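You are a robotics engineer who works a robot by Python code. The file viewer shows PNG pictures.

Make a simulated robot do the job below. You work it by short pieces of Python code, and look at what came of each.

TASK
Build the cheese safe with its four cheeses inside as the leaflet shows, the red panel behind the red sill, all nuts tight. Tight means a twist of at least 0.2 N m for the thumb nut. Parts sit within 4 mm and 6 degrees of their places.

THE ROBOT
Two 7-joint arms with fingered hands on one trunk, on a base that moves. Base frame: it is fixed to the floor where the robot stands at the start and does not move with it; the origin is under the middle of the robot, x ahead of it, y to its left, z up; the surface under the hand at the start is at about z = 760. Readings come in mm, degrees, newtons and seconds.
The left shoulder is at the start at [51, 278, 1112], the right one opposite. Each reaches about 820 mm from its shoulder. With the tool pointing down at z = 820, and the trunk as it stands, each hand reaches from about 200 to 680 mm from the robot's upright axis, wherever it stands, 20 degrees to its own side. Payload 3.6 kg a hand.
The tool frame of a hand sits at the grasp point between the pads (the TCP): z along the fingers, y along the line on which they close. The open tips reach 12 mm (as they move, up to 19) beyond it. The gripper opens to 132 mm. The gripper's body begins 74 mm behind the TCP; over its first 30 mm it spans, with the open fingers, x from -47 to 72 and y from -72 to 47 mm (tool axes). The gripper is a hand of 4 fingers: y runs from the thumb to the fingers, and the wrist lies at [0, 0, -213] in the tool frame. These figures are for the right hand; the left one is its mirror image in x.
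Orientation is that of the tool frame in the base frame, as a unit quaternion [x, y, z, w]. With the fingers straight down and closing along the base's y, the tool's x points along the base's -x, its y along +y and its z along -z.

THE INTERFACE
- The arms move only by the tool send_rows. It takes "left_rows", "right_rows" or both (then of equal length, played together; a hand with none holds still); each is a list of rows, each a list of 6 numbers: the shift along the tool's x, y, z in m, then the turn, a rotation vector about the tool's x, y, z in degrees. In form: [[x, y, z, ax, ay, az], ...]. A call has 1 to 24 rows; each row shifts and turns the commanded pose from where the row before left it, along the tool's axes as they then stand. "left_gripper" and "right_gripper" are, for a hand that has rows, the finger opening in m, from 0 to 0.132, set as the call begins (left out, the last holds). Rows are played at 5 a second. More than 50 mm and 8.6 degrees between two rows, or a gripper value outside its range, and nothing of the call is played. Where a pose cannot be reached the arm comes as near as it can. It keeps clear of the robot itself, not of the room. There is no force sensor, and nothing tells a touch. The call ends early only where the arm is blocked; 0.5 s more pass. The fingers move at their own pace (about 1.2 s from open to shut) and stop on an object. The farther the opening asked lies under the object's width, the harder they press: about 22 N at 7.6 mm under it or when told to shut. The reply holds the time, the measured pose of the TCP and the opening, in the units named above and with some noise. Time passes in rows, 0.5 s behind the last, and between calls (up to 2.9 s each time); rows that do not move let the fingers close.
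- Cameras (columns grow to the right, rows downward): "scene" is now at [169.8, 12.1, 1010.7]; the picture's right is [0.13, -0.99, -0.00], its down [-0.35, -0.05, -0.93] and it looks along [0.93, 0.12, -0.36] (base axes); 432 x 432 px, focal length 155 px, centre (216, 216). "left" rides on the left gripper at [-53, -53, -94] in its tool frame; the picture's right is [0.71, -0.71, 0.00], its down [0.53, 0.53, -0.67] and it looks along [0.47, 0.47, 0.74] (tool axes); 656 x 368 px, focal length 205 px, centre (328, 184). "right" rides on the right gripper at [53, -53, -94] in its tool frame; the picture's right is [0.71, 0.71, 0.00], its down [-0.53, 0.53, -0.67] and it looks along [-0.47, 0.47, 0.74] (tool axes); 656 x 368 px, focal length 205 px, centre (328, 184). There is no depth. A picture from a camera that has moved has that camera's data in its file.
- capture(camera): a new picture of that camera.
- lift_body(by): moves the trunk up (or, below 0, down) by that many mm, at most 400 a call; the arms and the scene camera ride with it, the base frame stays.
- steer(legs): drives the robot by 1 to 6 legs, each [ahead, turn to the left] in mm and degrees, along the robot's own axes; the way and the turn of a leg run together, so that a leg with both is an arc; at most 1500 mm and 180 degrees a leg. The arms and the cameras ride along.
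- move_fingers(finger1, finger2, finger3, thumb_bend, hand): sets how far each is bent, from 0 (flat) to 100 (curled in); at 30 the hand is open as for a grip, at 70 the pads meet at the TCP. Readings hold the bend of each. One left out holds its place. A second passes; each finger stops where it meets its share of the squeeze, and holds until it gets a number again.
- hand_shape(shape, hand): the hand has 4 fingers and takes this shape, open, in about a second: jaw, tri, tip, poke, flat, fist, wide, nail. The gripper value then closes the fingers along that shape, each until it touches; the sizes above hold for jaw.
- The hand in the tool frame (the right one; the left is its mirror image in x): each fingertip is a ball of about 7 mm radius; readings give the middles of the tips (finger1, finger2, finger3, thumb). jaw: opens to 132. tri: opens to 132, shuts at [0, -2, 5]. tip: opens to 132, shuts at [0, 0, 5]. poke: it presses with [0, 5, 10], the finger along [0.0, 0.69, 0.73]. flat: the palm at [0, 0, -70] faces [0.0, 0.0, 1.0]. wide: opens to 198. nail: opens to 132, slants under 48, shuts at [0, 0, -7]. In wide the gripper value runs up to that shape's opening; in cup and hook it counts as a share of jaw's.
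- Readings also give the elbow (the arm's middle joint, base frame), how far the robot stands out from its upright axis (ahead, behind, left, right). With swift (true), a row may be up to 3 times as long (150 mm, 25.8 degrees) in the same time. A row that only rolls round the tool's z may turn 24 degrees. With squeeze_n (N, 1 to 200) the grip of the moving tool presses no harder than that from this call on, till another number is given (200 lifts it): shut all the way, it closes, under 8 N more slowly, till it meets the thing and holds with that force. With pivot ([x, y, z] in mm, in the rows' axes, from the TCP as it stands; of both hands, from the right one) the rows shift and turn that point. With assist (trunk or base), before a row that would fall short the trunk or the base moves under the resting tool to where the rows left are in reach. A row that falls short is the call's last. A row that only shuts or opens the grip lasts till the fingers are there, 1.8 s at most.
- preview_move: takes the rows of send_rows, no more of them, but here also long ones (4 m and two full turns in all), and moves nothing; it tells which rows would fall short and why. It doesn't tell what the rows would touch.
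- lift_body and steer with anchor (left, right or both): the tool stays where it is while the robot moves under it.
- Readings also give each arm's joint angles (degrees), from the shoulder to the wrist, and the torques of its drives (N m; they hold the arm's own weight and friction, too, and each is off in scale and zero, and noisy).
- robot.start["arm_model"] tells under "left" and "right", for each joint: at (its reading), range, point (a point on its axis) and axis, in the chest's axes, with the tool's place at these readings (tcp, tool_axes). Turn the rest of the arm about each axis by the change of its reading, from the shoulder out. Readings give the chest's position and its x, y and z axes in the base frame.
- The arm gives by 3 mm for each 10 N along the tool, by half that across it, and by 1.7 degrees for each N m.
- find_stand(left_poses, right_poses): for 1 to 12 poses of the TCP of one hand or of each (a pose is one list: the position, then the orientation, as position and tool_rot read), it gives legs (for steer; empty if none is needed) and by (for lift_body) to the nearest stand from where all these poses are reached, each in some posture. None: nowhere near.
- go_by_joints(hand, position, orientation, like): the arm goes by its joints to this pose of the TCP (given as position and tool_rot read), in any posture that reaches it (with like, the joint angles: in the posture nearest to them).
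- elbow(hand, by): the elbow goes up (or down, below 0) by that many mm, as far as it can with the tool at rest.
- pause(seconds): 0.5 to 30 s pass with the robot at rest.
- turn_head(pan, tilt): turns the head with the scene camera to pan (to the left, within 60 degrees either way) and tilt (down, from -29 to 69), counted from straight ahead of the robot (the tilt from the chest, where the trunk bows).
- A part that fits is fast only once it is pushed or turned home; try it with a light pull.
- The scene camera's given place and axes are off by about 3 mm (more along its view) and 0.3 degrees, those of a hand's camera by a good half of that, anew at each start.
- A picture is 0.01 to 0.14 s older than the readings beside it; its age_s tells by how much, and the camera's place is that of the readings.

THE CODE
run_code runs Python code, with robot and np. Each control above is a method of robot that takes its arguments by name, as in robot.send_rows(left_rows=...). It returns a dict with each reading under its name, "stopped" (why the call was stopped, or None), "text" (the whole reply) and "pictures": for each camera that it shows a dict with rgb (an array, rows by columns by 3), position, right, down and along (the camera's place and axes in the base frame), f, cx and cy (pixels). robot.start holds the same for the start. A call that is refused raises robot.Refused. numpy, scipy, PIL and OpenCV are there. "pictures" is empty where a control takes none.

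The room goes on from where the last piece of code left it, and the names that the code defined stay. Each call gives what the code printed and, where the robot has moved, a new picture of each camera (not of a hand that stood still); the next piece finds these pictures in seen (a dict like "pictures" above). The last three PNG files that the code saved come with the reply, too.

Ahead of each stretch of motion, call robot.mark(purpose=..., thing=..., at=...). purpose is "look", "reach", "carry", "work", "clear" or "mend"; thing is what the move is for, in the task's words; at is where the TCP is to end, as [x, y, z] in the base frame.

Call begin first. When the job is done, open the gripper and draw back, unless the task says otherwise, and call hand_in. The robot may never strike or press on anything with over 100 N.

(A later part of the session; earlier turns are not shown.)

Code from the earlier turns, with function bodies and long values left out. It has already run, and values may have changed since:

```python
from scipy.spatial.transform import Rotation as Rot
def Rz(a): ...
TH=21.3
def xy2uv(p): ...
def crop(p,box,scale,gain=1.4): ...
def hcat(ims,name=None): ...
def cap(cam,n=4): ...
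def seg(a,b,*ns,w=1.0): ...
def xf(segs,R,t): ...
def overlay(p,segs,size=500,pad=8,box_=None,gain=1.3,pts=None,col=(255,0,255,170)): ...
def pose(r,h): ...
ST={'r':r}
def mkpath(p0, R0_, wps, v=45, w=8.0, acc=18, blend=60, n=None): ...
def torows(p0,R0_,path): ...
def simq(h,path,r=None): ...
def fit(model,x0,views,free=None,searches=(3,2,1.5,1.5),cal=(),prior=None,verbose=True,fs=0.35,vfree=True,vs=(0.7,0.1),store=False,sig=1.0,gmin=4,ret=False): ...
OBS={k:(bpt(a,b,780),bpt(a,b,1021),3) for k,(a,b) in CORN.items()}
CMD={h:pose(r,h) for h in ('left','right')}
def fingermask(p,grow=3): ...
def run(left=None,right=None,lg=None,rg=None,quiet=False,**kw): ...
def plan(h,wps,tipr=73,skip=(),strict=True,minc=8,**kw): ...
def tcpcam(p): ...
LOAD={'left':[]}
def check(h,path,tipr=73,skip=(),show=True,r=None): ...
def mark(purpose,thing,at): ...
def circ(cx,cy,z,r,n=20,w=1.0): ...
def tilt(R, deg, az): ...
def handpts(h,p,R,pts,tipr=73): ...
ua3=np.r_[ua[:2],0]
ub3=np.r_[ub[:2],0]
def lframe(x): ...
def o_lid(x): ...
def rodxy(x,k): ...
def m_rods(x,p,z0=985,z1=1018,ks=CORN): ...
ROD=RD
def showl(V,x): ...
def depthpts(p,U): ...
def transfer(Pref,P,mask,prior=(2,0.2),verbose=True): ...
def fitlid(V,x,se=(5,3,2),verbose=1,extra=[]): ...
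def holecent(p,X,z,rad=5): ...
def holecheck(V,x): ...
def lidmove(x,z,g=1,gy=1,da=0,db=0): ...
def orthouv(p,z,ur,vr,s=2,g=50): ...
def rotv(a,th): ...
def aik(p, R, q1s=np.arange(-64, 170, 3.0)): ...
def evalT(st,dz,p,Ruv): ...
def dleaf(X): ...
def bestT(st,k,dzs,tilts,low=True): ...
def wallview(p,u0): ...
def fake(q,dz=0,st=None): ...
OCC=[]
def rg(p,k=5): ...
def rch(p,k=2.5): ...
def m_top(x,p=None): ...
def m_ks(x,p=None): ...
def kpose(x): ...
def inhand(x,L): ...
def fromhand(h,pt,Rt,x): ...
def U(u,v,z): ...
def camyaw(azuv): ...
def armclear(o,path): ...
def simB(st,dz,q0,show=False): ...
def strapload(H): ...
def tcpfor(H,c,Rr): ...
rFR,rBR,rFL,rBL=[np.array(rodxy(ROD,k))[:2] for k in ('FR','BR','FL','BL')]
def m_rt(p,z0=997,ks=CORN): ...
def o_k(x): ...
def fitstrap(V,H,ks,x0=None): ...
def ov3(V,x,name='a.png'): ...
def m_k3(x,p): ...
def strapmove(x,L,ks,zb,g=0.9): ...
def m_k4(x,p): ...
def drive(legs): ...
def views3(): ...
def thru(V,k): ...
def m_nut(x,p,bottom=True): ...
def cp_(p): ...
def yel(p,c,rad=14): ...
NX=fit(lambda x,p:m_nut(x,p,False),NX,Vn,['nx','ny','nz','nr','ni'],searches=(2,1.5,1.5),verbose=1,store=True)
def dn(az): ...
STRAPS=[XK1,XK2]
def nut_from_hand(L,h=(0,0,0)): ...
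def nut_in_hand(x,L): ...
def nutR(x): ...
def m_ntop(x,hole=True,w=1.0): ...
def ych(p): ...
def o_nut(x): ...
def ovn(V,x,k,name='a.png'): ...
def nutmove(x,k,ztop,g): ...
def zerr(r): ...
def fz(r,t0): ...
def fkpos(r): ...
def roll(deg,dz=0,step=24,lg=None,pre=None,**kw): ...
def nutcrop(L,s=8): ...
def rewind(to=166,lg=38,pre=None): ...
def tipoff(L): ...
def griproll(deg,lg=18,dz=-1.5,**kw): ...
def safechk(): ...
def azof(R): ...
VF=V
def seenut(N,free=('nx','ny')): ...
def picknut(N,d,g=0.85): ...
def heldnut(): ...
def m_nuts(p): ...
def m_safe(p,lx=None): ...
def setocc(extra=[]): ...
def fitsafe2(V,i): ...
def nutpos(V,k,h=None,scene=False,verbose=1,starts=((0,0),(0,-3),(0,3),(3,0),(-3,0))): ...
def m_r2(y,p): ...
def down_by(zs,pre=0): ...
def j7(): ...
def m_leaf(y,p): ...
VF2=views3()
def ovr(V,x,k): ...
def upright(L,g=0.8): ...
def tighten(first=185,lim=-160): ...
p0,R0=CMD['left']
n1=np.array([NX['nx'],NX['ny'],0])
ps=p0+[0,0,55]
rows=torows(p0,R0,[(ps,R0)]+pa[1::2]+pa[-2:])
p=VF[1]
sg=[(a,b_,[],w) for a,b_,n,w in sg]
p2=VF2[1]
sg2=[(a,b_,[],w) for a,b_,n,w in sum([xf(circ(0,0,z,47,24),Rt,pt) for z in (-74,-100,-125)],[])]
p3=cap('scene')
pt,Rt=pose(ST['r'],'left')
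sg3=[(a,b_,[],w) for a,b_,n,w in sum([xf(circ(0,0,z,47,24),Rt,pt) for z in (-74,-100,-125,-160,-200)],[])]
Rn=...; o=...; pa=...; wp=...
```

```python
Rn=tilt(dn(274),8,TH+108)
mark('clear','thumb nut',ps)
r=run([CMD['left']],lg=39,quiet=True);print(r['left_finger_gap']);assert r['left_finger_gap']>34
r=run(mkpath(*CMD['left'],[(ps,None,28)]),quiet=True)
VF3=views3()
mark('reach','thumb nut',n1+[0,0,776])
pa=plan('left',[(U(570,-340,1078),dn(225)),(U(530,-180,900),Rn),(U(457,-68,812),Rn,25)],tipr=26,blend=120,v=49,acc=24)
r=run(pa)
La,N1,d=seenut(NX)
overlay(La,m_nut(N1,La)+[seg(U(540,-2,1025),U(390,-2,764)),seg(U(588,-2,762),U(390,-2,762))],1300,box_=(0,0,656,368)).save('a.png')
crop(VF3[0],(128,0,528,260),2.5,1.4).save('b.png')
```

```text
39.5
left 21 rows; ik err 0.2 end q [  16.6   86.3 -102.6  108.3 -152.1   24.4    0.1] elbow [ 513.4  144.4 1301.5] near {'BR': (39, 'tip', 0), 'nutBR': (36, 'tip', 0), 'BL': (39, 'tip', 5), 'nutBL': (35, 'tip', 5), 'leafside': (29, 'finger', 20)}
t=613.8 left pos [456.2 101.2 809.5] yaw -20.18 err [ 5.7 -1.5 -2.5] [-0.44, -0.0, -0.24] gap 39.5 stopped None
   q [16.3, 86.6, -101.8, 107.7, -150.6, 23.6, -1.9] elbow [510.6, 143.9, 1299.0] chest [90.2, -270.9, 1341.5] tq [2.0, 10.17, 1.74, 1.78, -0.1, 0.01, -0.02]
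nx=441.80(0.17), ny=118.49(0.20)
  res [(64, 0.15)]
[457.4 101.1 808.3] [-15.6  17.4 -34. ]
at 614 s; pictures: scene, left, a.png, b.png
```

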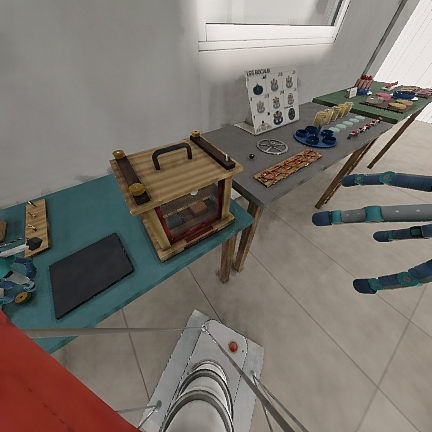

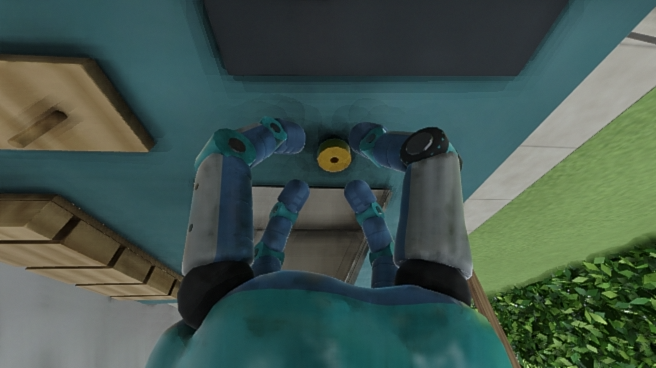

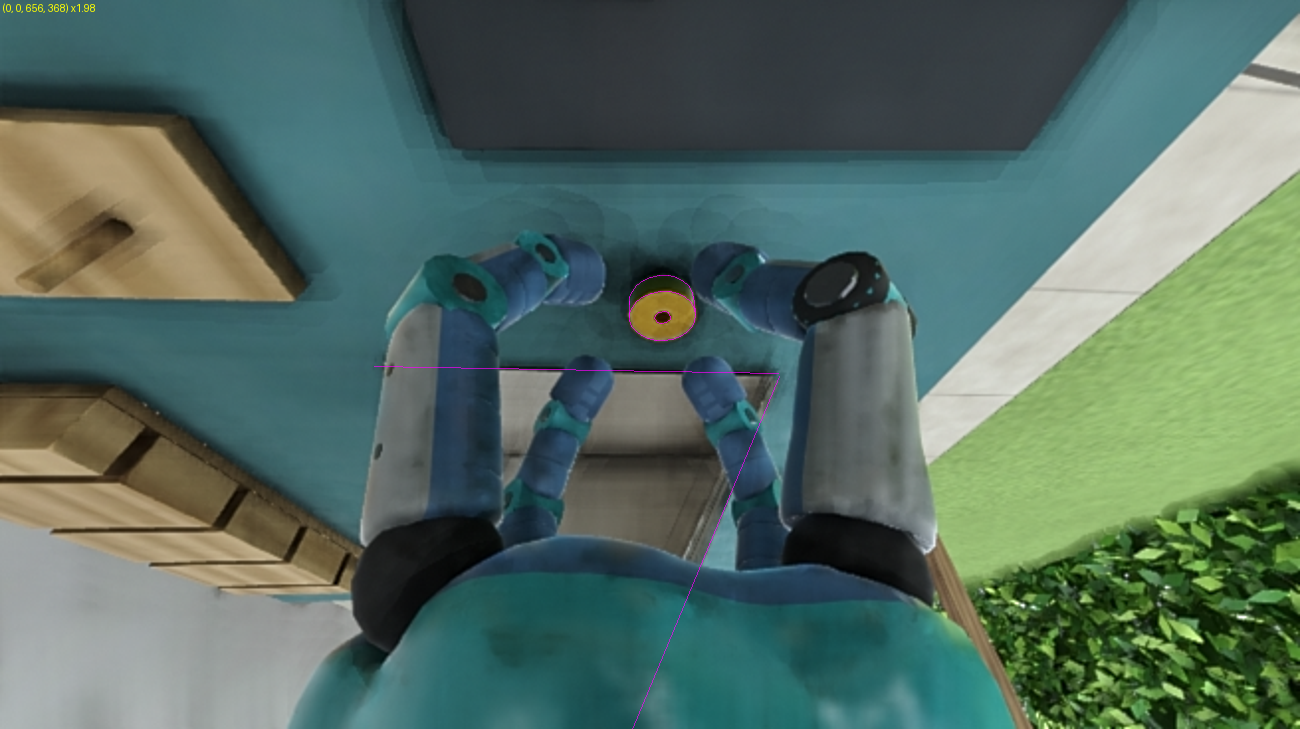

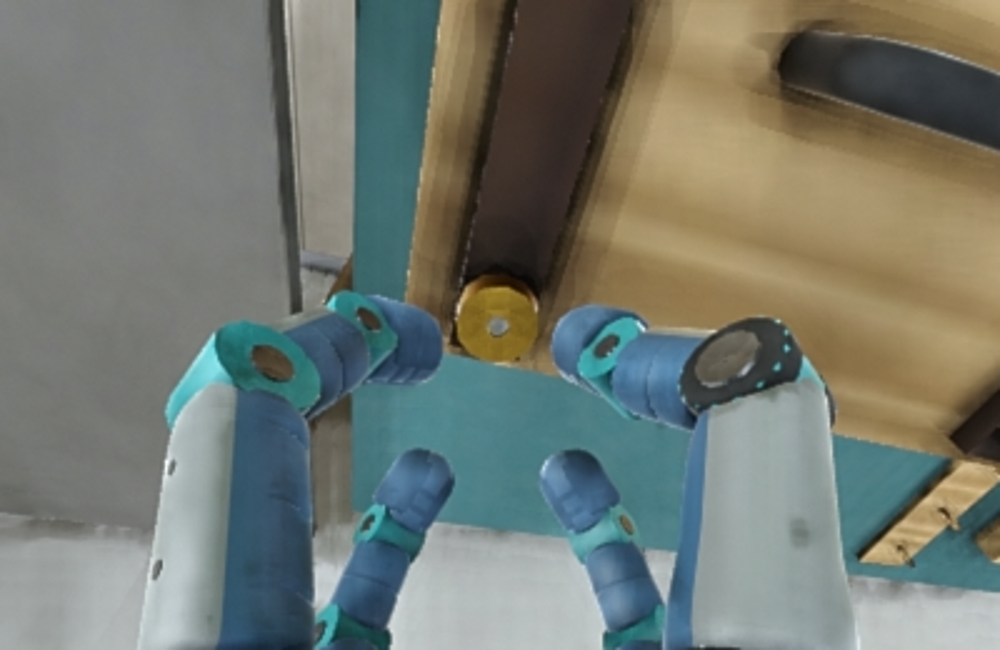

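```python
zt=CMD['left'][1][:,2];off=np.r_[-4.5*zt[:2],0.4];dd_=d+off;dd_[:2]*=0.93
tg=CMD['left'][0]+dd_
r=run(mkpath(*CMD['left'],[(tg+[0,0,19]-np.r_[zt[:2],0]*8,None,12),(tg,None,6)]))
Lb,N1b,d=seenut(N1,('nx','ny','nz'));print('left to go',np.round(Rz(-TH)@(d+off),1),r['left_fingertips'])
Lb,N1c,d=seenut(N1);print('left to go',np.round(Rz(-TH)@(d+off),1))
overlay(Lb,m_nut(N1c,Lb)+[seg(U(540,-2,1025),U(390,-2,764)),seg(U(588,-2,762),U(390,-2,762))],1000,box_=(178,60,478,320)).save('a.png')
```

```text
t=615.3 left pos [436.7 116.5 775.1] yaw -20.18 err [ 0.3 -1.9 -3.3] [-0.44, -0.0, -0.24] gap 39.5 stopped None
   q [3.8, 81.4, -90.3, 100.9, -151.8, 23.1, -5.2] elbow [491.1, 157.7, 1267.4] chest [89.7, -271.7, 1342.6] tq [-0.54, 9.86, 1.4, 1.16, -0.15, 0.18, 0.03]
nx=442.94(0.30), ny=117.64(0.60), nz=773.32(0.67)
  res [(74, 0.14)]
[440.7 116.2 773.5] [ 2.3  1.4 -0.2]
left to go [ 2.8 -0.1  0.2] [[-26.4, 0.0, 5.4], [0.3, 25.6, 6.2], [27.2, -0.4, 4.8], [0.5, -26.5, 5.0]]
nx=443.36(0.12), ny=116.76(0.15)
  res [(75, 0.2)]
[440.7 116.2 773.5] [2.7 0.6 0.8]
left to go [ 2.9 -1.   1.2]
at 615 s; pictures: scene, left, a.png
```

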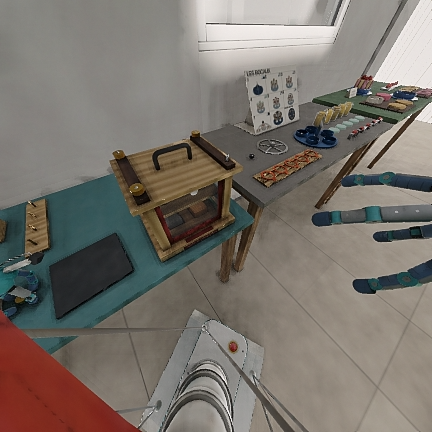

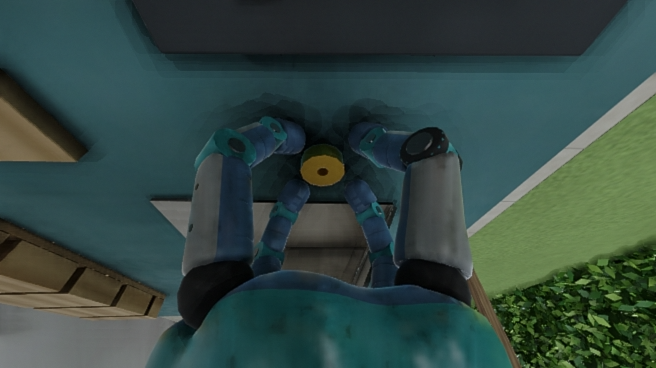

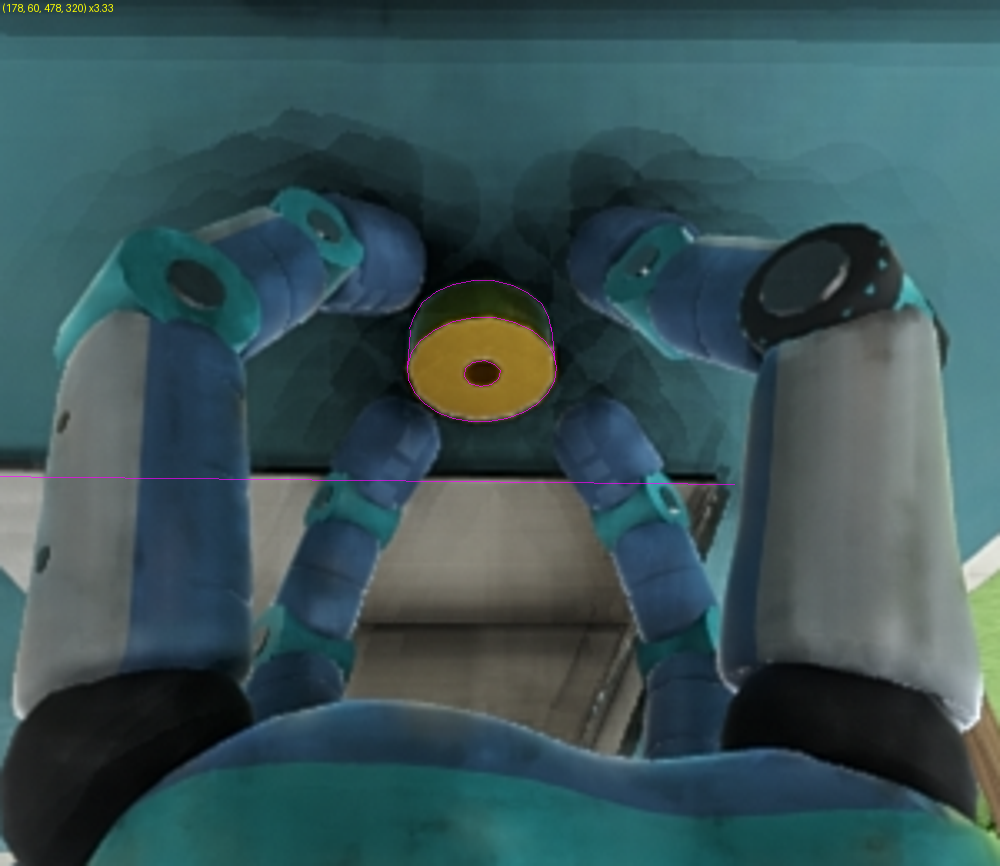

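```python
r=run([(CMD['left'][0]+U(1.9,-0.3,0.2),CMD['left'][1])],quiet=True)
r=run([CMD['left']],lg=18,quiet=True);print(r['left_finger_gap'],r['left_fingertips']);assert 17<r['left_finger_gap']<28
mark('carry','thumb nut',np.r_[rFR,1021])
r=run(mkpath(*CMD['left'],[(CMD['left'][0]+U(2,-10,30),None,12)]))
Le=cap('left');Le['mask']=fingermask(Le,2);OCC[:]=[]
pt,Rt=tcpcam(Le);x0=nut_from_hand(Le,(0.3,0.8,-1.2))
x=fit(lambda x,p:m_nut(x,p,True),x0,[Le],['nx','ny','nz','ntx','nty'],searches=(4,2,1.5,1.5),vfree=False,prior={'ntx':8,'nty':8,'nz':1});print(nut_in_hand(x,Le),'as on the table',np.degrees(Rt.T@[0,0,1])[:2])
x2=fit(lambda x,p:m_ntop(x),x,[ych(Le)|{'mask':Le['mask']}],['nx','ny','nz','ntx','nty'],searches=(2,1.5,1.5),vfree=False,prior={'ntx':8,'nty':8,'nz':1});print(nut_in_hand(x2,Le))
hcat([overlay(Le,m_nut(x,Le),800,box_=(286,130,366,210),gain=1.8),crop(Le,(286,130,366,210),10,1.8)]).save('a.png')
```

```text
27.6 [[-17.0, -0.4, 2.6], [0.5, 15.3, 3.2], [15.9, -0.3, 2.9], [0.2, -16.9, 4.2]]
t=618.2 left pos [446.9 108.3 803.6] yaw -20.06 err [ 3.1 -1.9 -5. ] [-0.45, -0.12, -0.14] gap 27.5 stopped None
   q [6.1, 86.3, -90.7, 107.2, -149.0, 25.0, -6.9] elbow [497.4, 158.6, 1292.5] chest [89.8, -271.4, 1342.5] tq [1.33, 11.45, 1.72, 2.11, -0.08, 0.15, -0.04]
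nx=447.90(0.40), ny=108.46(0.74), nz=805.35(0.80), ntx=4.88(1.80), nty=0.87(3.03)
  res [(47, 0.21)]
(array([ 1.7,  0.9, -1. ]), array([ 4.1, -0.6])) as on the table [6.6 3.7]
nx=447.80(0.50), ny=108.29(0.88), nz=805.43(0.92), ntx=4.78(2.03), nty=1.25(3.82)
  res [(36, 0.19)]
(array([ 1.7,  0.7, -1.1]), array([ 3.8, -0.4]))
at 618 s; pictures: scene, left, a.png
```

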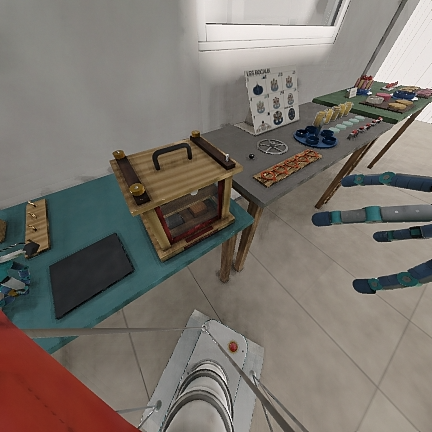

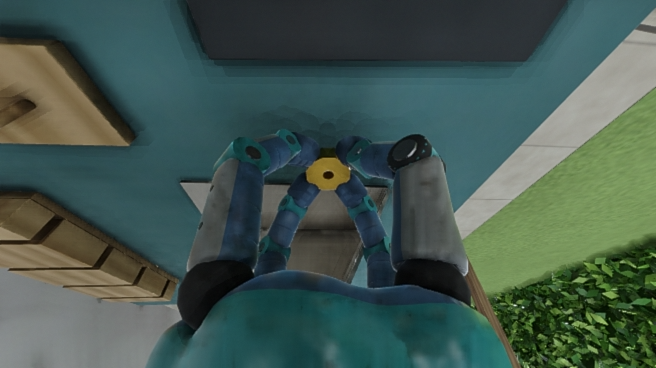

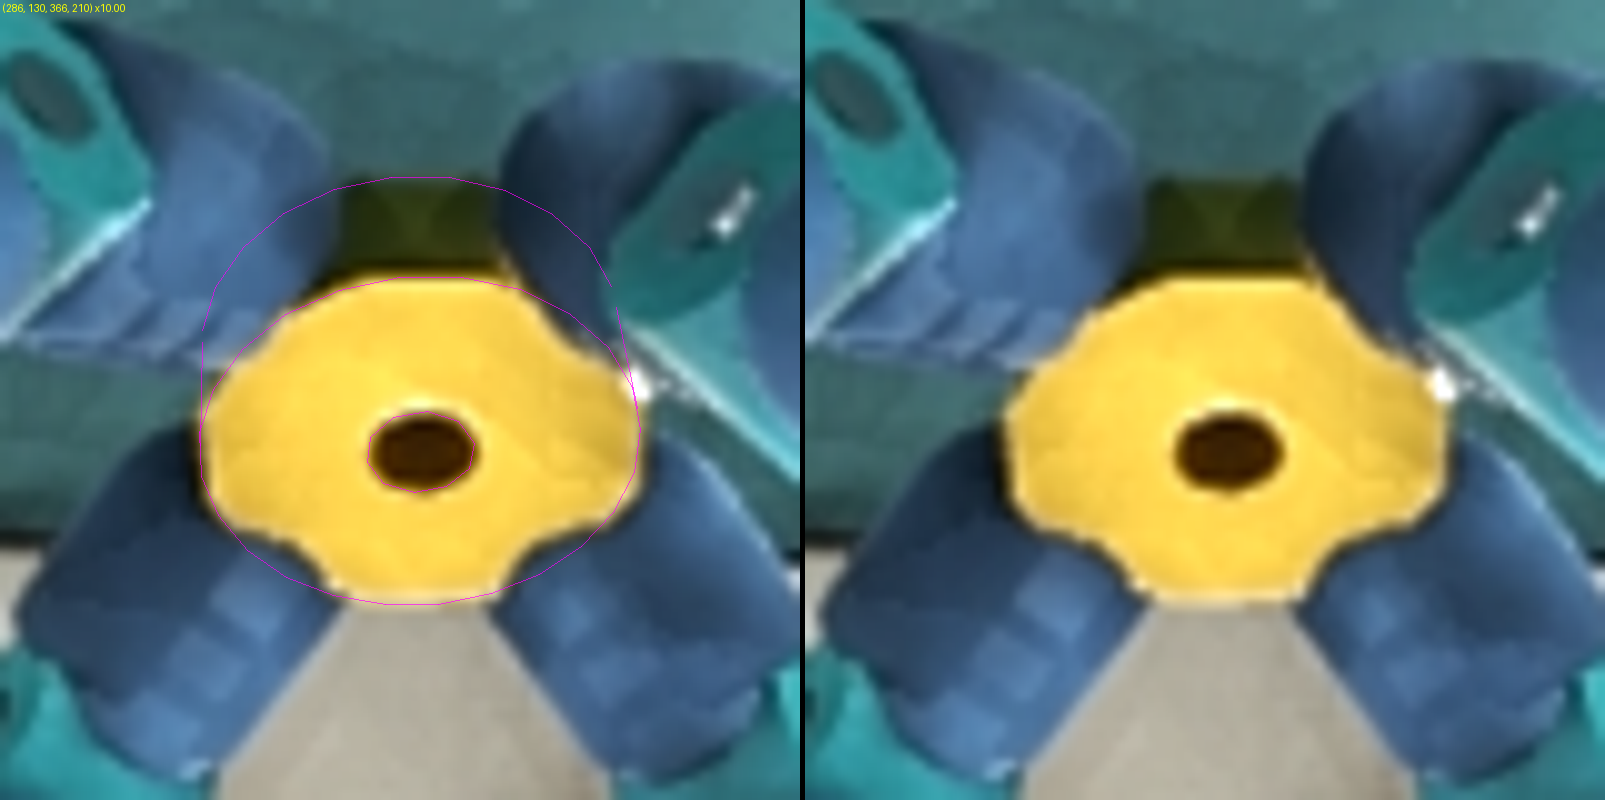

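```python
HN=np.array([1.4,0.9,-1.2]);NA=np.array([np.radians(3.4),np.radians(1.3),-1]);NA/=np.linalg.norm(NA)
def hold_up(R):
    a=R@NA;return Rot.from_rotvec(np.cross(a,[0,0,1.])).as_matrix()@R
LOAD['left']=[(0,0,5,13)];rFR=rodxy(ROD,'FR')[:2]
Rt=hold_up(dn(92));pt=np.r_[rFR,1021.5+23.5]-Rt@HN
wp=[(U(500,-150,880),tilt(dn(300),6,TH+100),40,70),(U(520,-290,1078),dn(350)),(U(400,-520,1085),dn(60)),(np.r_[pt[:2],1068],Rt,40,25),(pt,Rt,12)]
pa=plan('left',wp,tipr=17,minc=0,blend=120,v=49.5,acc=26,w=8.45)
o=simq('left',pa);print(armclear(o,pa),np.abs(np.diff([a[0] for a in o],axis=0)).max(0).round(),np.round([a[0] for a in o[::4]+[o[-1]]]))
```

```text
left 25 rows; ik err 0.3 end q [  62.8   38.2  -62.7   92.3 -110.7   89.1  170.9] elbow [ 584.5 -163.6 1260.2] near {'leafside': (29, 'palm', 0), 'handle': (29, 'load', 16), 'FR': (2, 'load', 24), 'strapR': (19, 'load', 24), 'lid3': (39, 'tip', 24)}
(32, 'finger') [ 4.  6.  3.  5.  7.  5. 12.] [[   7.   88.  -90.  109. -147.   26.   -6.]
 [  20.  100.  -83.  122. -121.   37.    8.]
 [  34.  109.  -71.  132.  -99.   52.   35.]
 [  47.   94.  -62.  131.  -95.   72.   80.]
 [  57.   69.  -62.  121.  -98.   86.  126.]
 [  65.   47.  -64.  102. -104.   89.  162.]
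 [  63.   38.  -63.   92. -111.   89.  171.]
 [  63.   38.  -63.   92. -111.   89.  171.]]
at 618 s; pictures: scene
```

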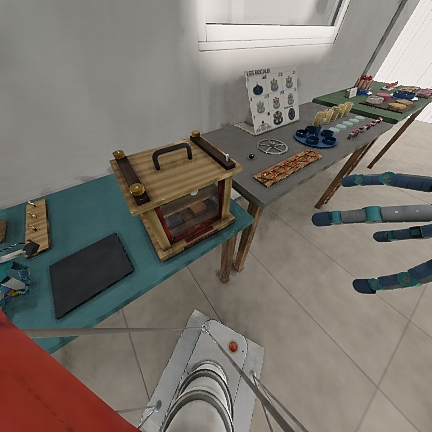

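```python
Rt=hold_up(dn(82));pt=np.r_[rFR,1021.5+23.5]-Rt@HN
wp=[(U(500,-150,880),tilt(dn(298),6,TH+100),45,70),(U(520,-290,1078),dn(345)),(U(400,-520,1085),dn(52)),(np.r_[pt[:2],1068],Rt,40,25),(pt,Rt,12)]
pa=plan('left',wp,tipr=17,minc=0,blend=120,v=49.5,acc=27,w=8.45)
r=run(pa);T0=np.array(r['left_joint torques']);T0[6]=0
V=views3();V[0]['mask']=fingermask(V[0],1)
STRAPS[0]=fitsafe2([dict(V[1],vs=(.15,.015)),dict(V[2],vs=(2,.2))],0) if False else STRAPS[0]
xn=nutpos(V,'FR');ovn(V,xn,'FR');print('tool axis',np.degrees(tcpcam(V[0])[1][:2,2]))
hcat([overlay(V[0],m_safe(V[0]),1100,box_=(200,0,656,260)),ovr(V,xn,'FR')]).save('b.png')
```

```text
left 24 rows; ik err 0.2 end q [  64.9   39.6  -66.    92.4 -108.1   86.1  161.5] elbow [ 588.5 -162.5 1272. ] near {'leafside': (30, 'palm', 0), 'handle': (29, 'load', 15), 'FR': (2, 'load', 23), 'strapR': (19, 'load', 23), 'lid3': (39, 'tip', 23)}
t=624.1 left pos [ 559.2 -459.1 1044.4] yaw -211.99 err [0.1 0.9 0.7] [-0.44, -0.31, -0.24] gap 27.4 stopped None
   q [64.9, 40.1, -65.5, 93.7, -108.4, 86.4, 161.8] elbow [588.0, -159.1, 1270.2] chest [89.8, -272.1, 1340.2] tq [14.31, 4.26, 7.2, 2.2, -0.23, 0.06, 0.02]

  res [(453, 0.21)]
   view 0 left [-0.98, -2.52, 1.0, -0.01, 0.05, -0.22]
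FR nut top - rod tip (a,b,z): [1.41, 0.98, 22.32] inhand [1.37, 0.45, -1.3]
tool axis [ 2.5 -3.3]

  res [(993, 0.39)]
   view 0 right [-1.23, 0.43, -1.96, 0.01, -0.08, 0.01]
at 624 s; pictures: scene, left, a.png, b.png
```

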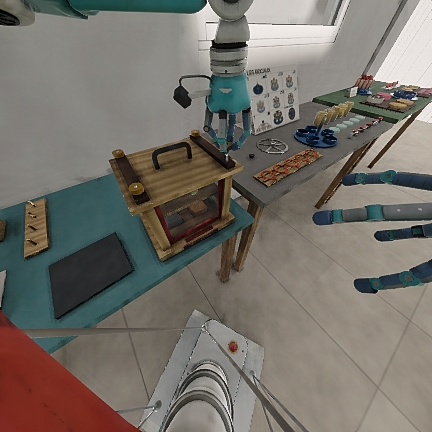

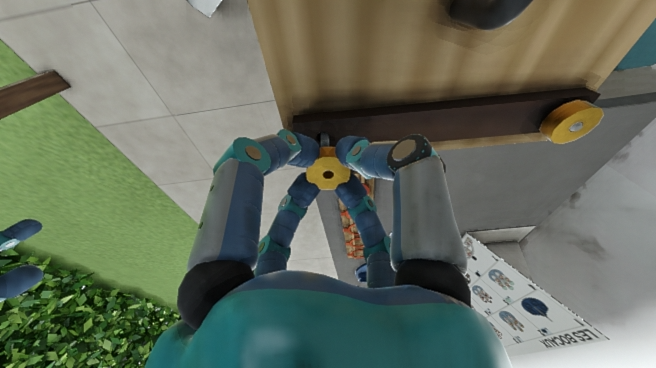

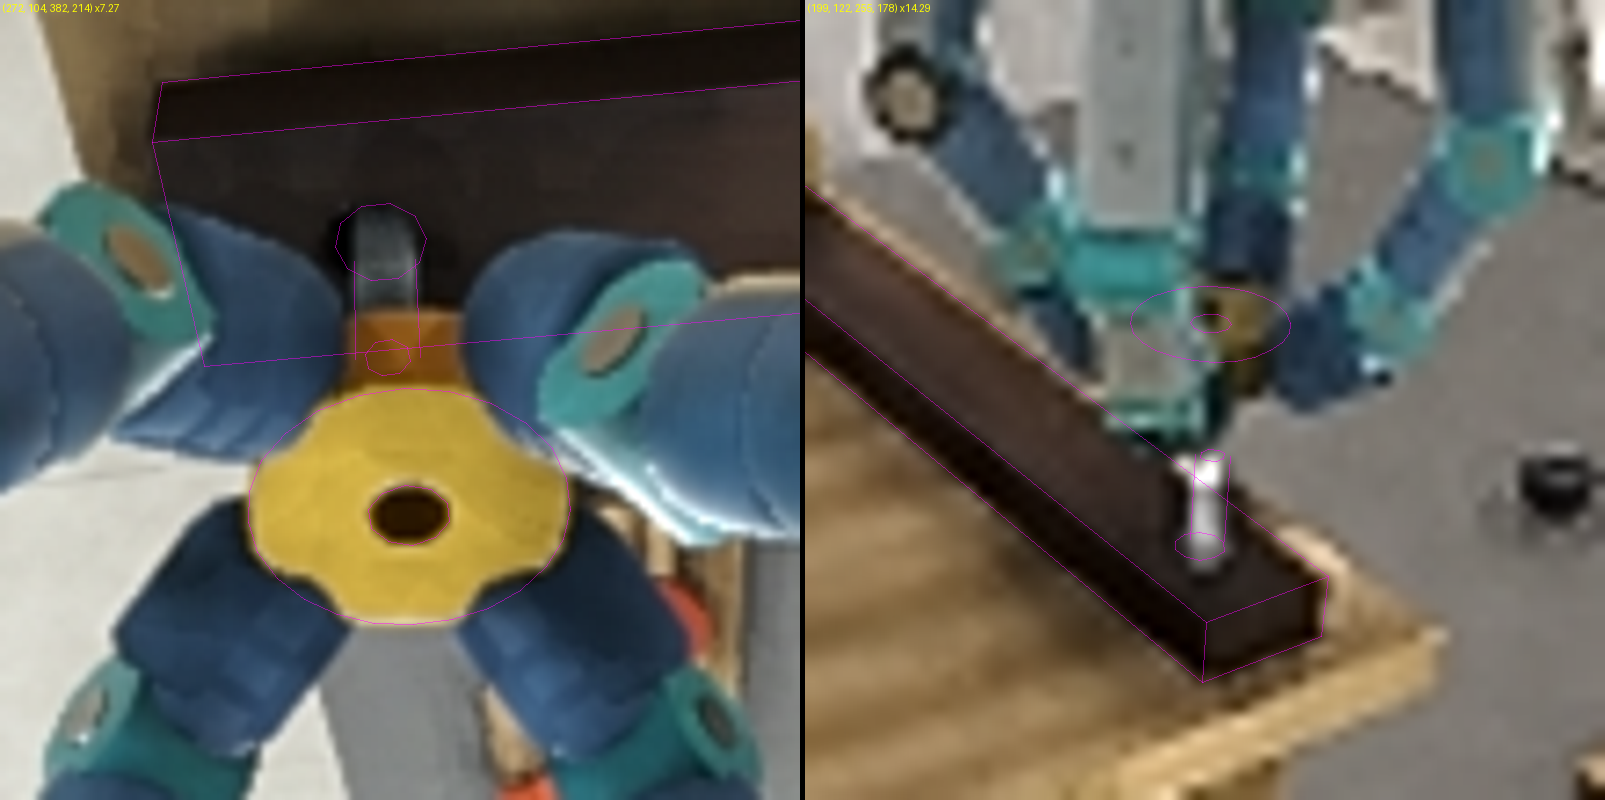

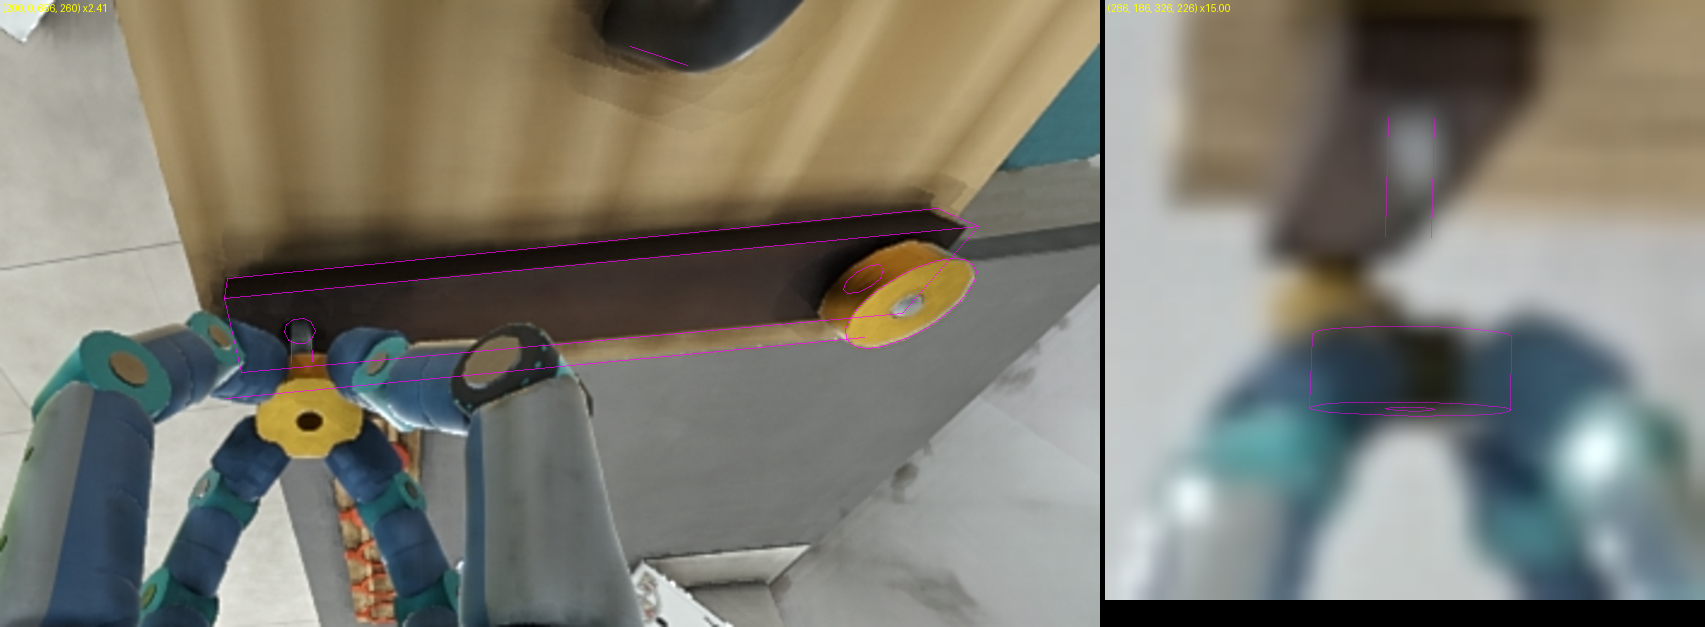

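```python
HN=nut_in_hand(xn,V[0])[0]
tg=nutmove(xn,'FR',17.3,0.65)
r=run(mkpath(*CMD['left'],[(tg,None,3)]));T0=(T0+np.array(r['left_joint torques']))/2;T0[6]=0
d0=V[0]['d'];V=views3();V[0]['mask']=fingermask(V[0],1);V[0]['d']=d0*.7;xn=nutpos(V,'FR');ovn(V,xn,'FR')
OCC[:]=[];xt=fit(lambda x,p:m_nut(x,p,True),xn,[dict(V[0],mask=fingermask(V[0],2))],['nx','ny','nz','ntx','nty','nh'],searches=(2,1.5,1.5),vfree=False,prior={'ntx':5,'nty':5,'nz':.5,'nh':.4})
hcat([overlay(V[0],m_safe(V[0]),1100,box_=(200,0,656,260)),ovr(V,xn,'FR')]).save('b.png')
```

```text
move [-0.9 -0.6 -5. ]
t=625.0 left pos [ 558.3 -461.6 1039.4] yaw -211.99 err [-0.2 -0.7  0.7] [-0.44, -0.31, -0.24] gap 27.0 stopped None
   q [64.5, 39.7, -65.8, 93.3, -109.0, 86.0, 161.9] elbow [588.7, -159.7, 1265.9] chest [89.8, -272.0, 1340.2] tq [14.0, 3.69, 7.15, 2.29, -0.23, 0.03, 0.04]

  res [(440, 0.22)]
   view 0 left [-1.36, -1.33, -1.19, -0.02, -0.05, -0.16]
FR nut top - rod tip (a,b,z): [-0.67, 1.06, 17.07] inhand [1.23, 0.39, -1.39]
nx=558.74(0.20), ny=-460.54(0.43), nz=1038.61(0.46), ntx=-1.86(1.36), nty=-0.15(2.70), nh=9.61(0.37)
  res [(49, 0.15)]

  res [(990, 0.37)]
   view 0 right [-1.25, 0.49, -1.9, 0.03, -0.09, 0.02]
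at 625 s; pictures: scene, left, a.png, b.png
```

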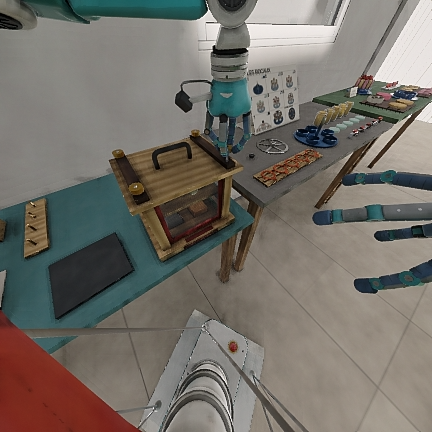

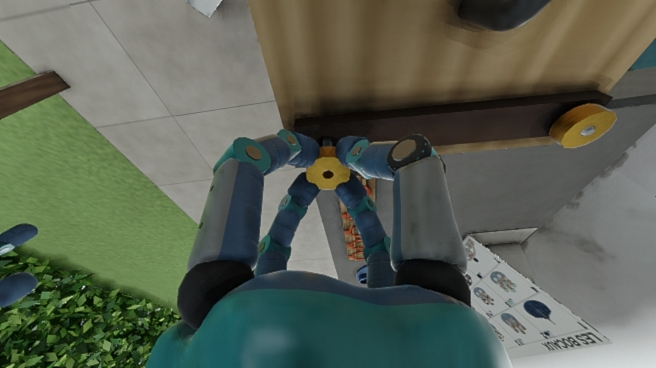

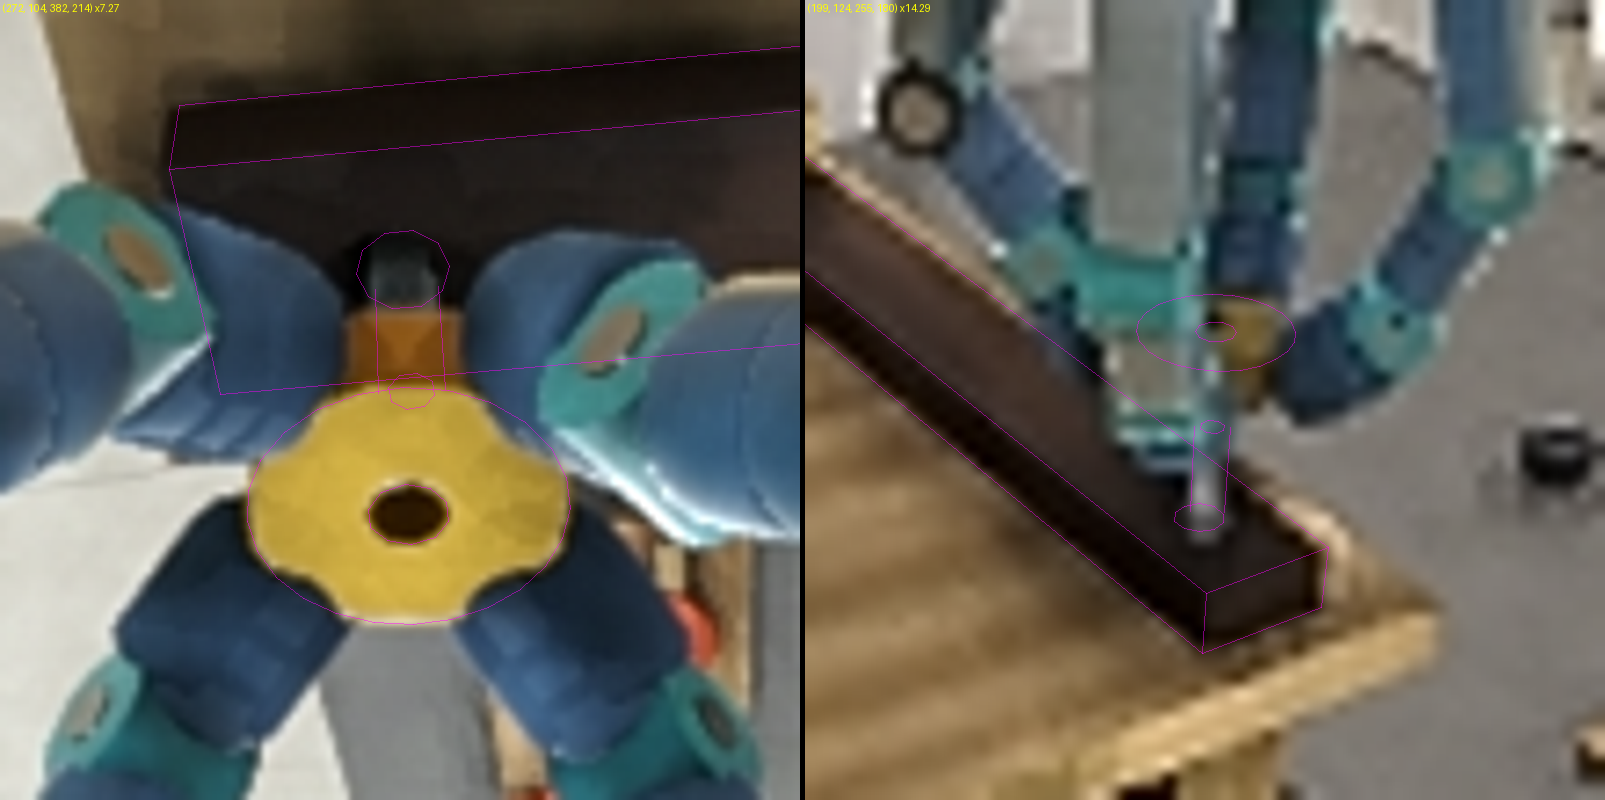

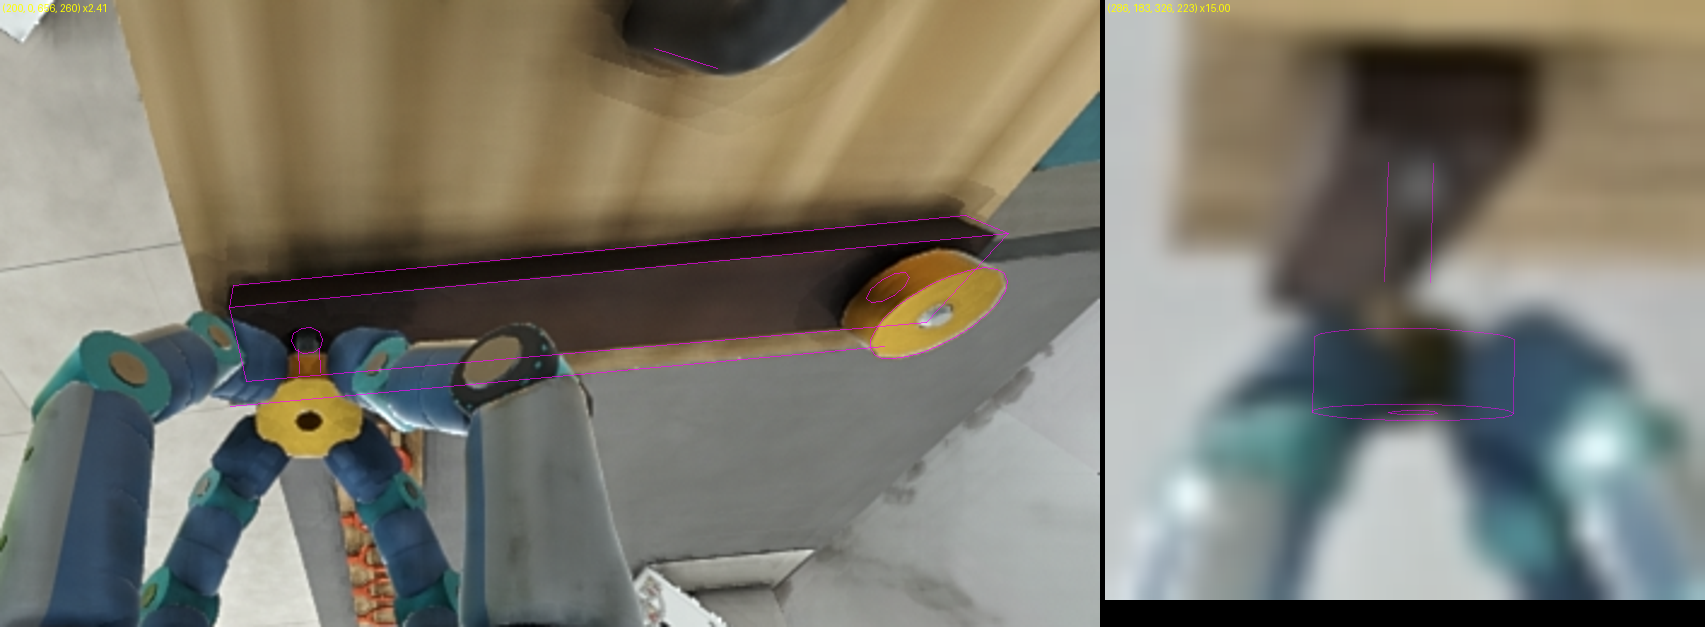

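```python
print(np.round(fkpos(r)-CMD['left'][0],1))
F=down_by((1,2.5,4.2,6),pre=-0.4*ub3)
if F[2]<3:
    p,R=CMD['left'];z=tcpcam(V[0])[1][:,2];v=np.cross(z,[0,0,-1.]);piv=p+R@(HN+[0,0,5])
    pa=[]
    for dz,f in ((2.5,0.1),(5,0.3),(7.5,0.6),(9.6,0.85)):
        dR=Rot.from_rotvec(f*v).as_matrix();pa.append((piv+dR@(p-piv)-[0,0,dz],dR@R))
    r=run(pa,quiet=True);print(fz(r,T0),np.round(fkpos(r)-CMD['left'][0],1),r['left_fingertips'],r['left_joint angles'])
L=cap('left');print(tipoff(L));R=cap('right');hcat([crop(L,(271,103,381,213),6,1.4),crop(R,(281,175,331,215),16,1.3)]).save('a.png')
```

```text
[-0.8  0.6  2.1]
t 626.3 F [ 0.2 -0.   0.4] fk [-0.6  0.7  1.3] [[-11.9, -0.5, 2.5], [0.6, 11.7, 2.2], [11.8, -0.2, 0.7], [0.3, -13.1, 1.1]]
[ 2.2 -0.5  0.8] [-0.6 -0.   2.1] [[-11.9, -0.5, 2.5], [-0.3, 11.0, 2.4], [11.8, 0.4, 1.5], [0.3, -13.1, 1.1]] [64.5, 37.1, -66.6, 87.7, -106.9, 86.9, 159.0]
(1.33, array([ 0.8, -0. , -2.7]))
at 627 s; pictures: scene, left, a.png
```

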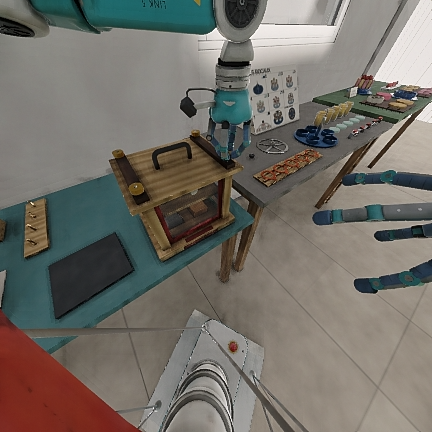

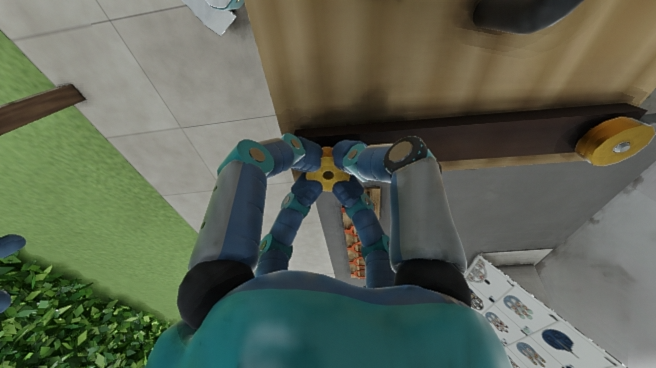

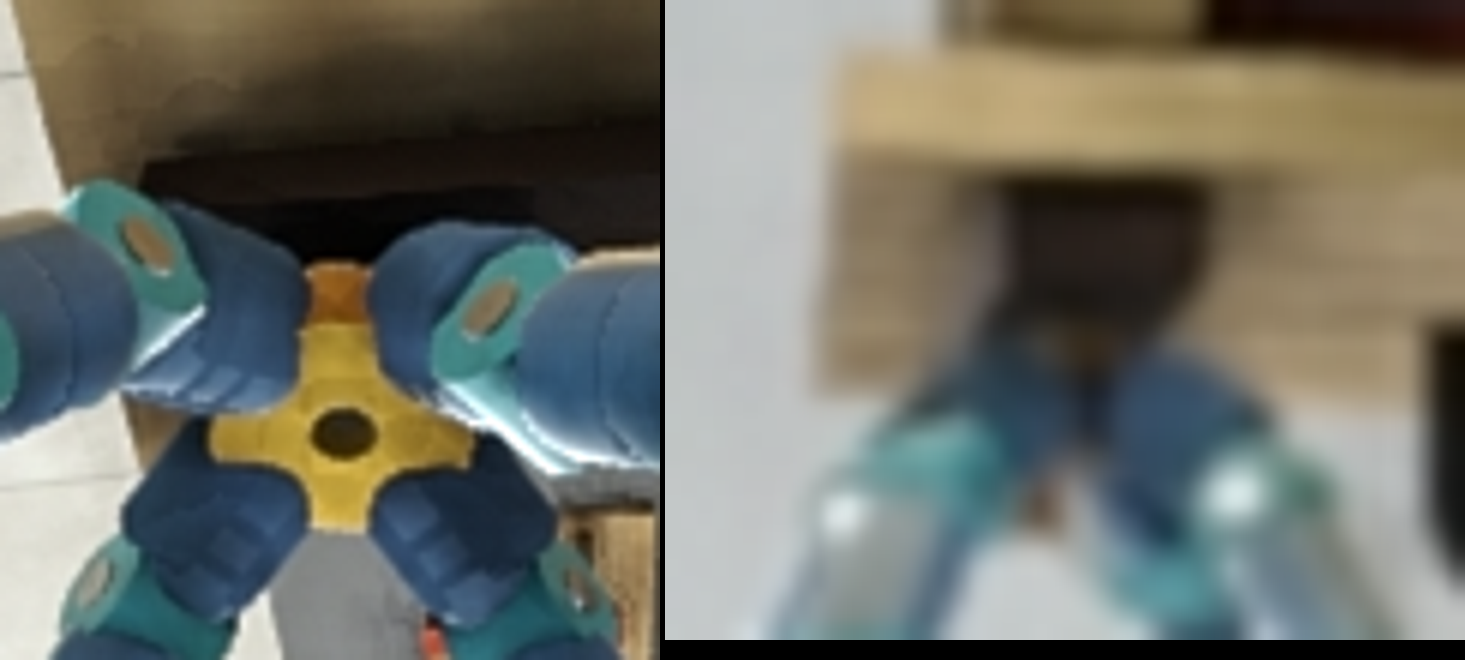

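```python
print(r['left_finger_gap'],r['left_bend'],r['left_joint torques'],T0)
d0=V[0]['d'];V=views3();V[0]['mask']=fingermask(V[0],1);V[0]['d']=d0*.7;xn=nutpos(V,'FR');ovn(V,xn,'FR');print('tool axis',np.degrees(tcpcam(V[0])[1][:2,2]))
crop(V[0],(308,155,348,195),18,2.5).save('b.png')
```

```text
25.6 [69.0, 70.0, 69.0, 63.0] [13.74, 2.77, 6.8, 2.73, 0.26, -0.1, 0.03] [14.2  4.   7.2  2.2 -0.2  0.   0. ]

  res [(403, 0.21)]
   view 0 left [-3.18, -1.13, -2.3, -0.21, -0.47, -0.34]
FR nut top - rod tip (a,b,z): [-2.98, 0.58, 4.56] inhand [1.57, 0.67, -1.39]
tool axis [-0.3 -0.5]
at 627 s; pictures: a.png, b.png
```

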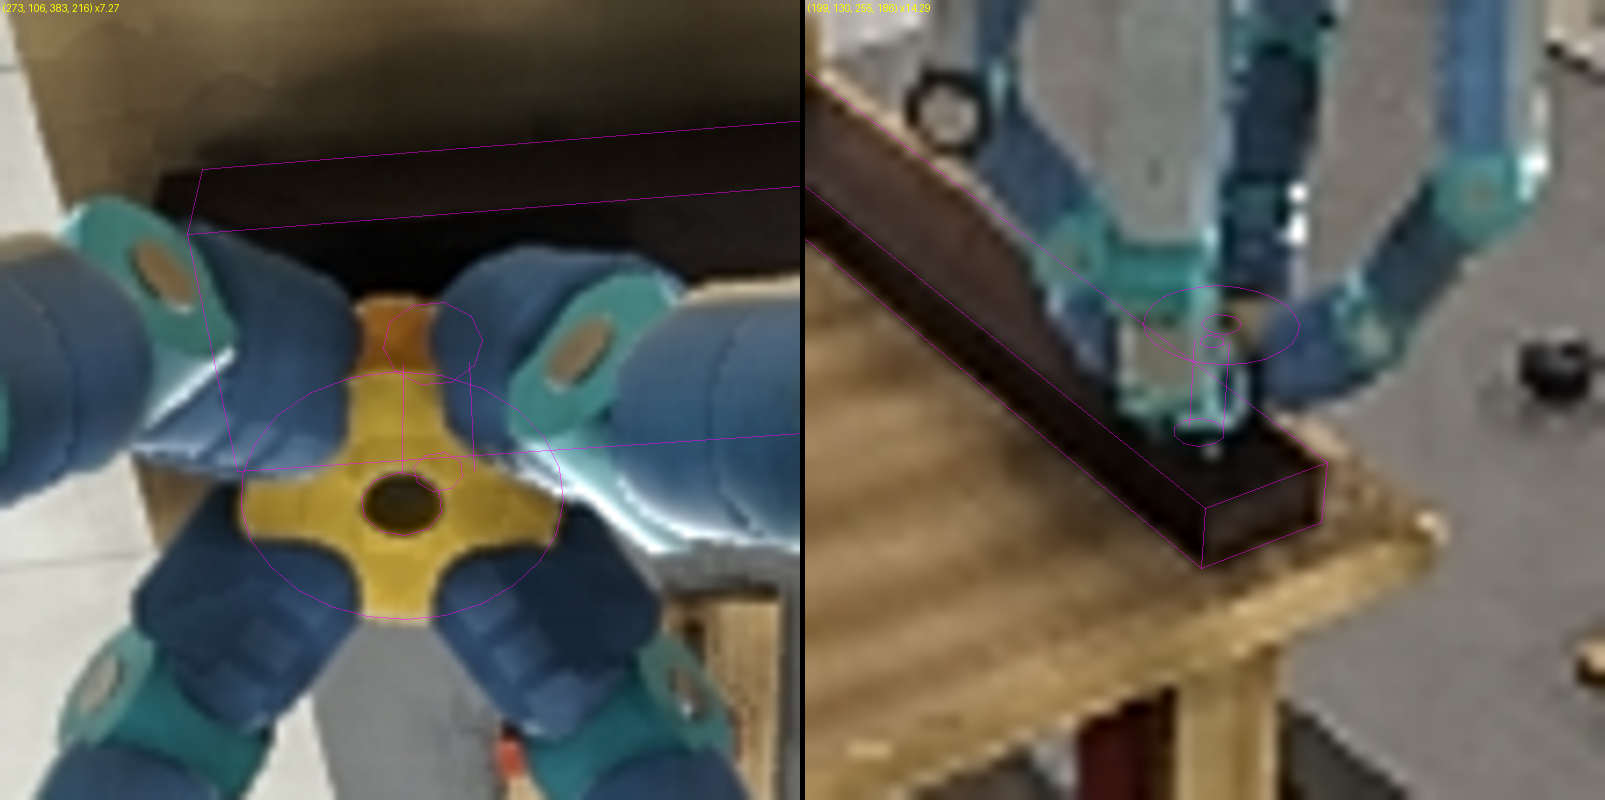

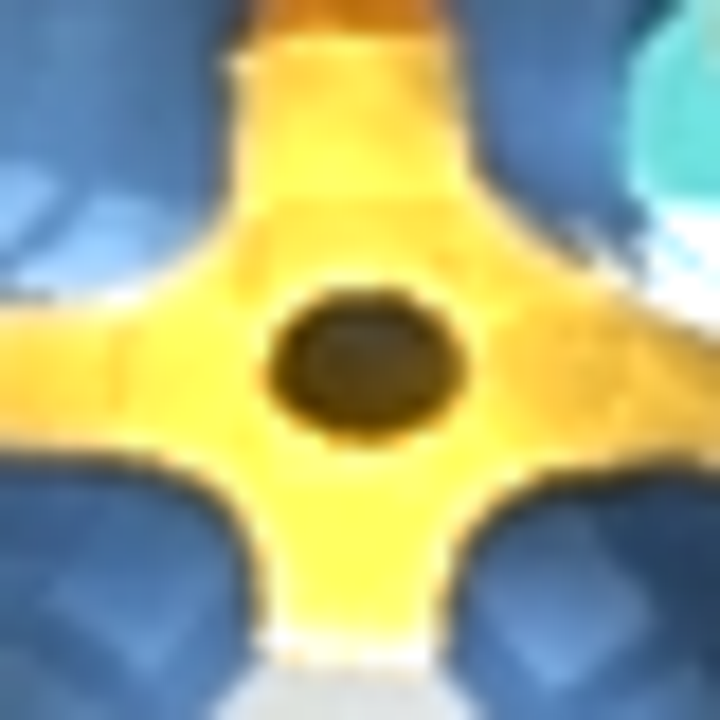

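```python
mark('work','thumb nut',CMD['left'][0])
r=roll(j7()+167,dz=-1.5,pre=0.5*ua3);L=cap('left');print(tipoff(L));ims=[nutcrop(L)]
r=rewind(167,38,pre=np.array([0,0,1.0]));L=cap('left');t=tipoff(L);print(t);ims.append(nutcrop(L))
hcat(ims).save('a.png')
```

```text
t 630.9 None [] j7 -164.7 tq7 0.05 F [ 1.1 -1.9 -0.5] fk [-1.6 -1.3  1.6] roterr [-0.5 -0.1 -0.5] gap 24.3 [[-11.9, -0.5, 2.5], [-0.4, 11.8, 1.2], [12.3, 0.8, 2.4], [0.3, -13.1, 1.1]]
(-0.8, array([ 1.4,  0.6, -1.6]))
rewound t 635.4 None j7 165.0 tq7 -0.04 F [0.  0.1 0.7] fk [-2.  -0.5  2.1] gap 37.8
(-0.63, array([ 1.6,  0.4, -0.4]))
at 635 s; pictures: scene, left, a.png
```

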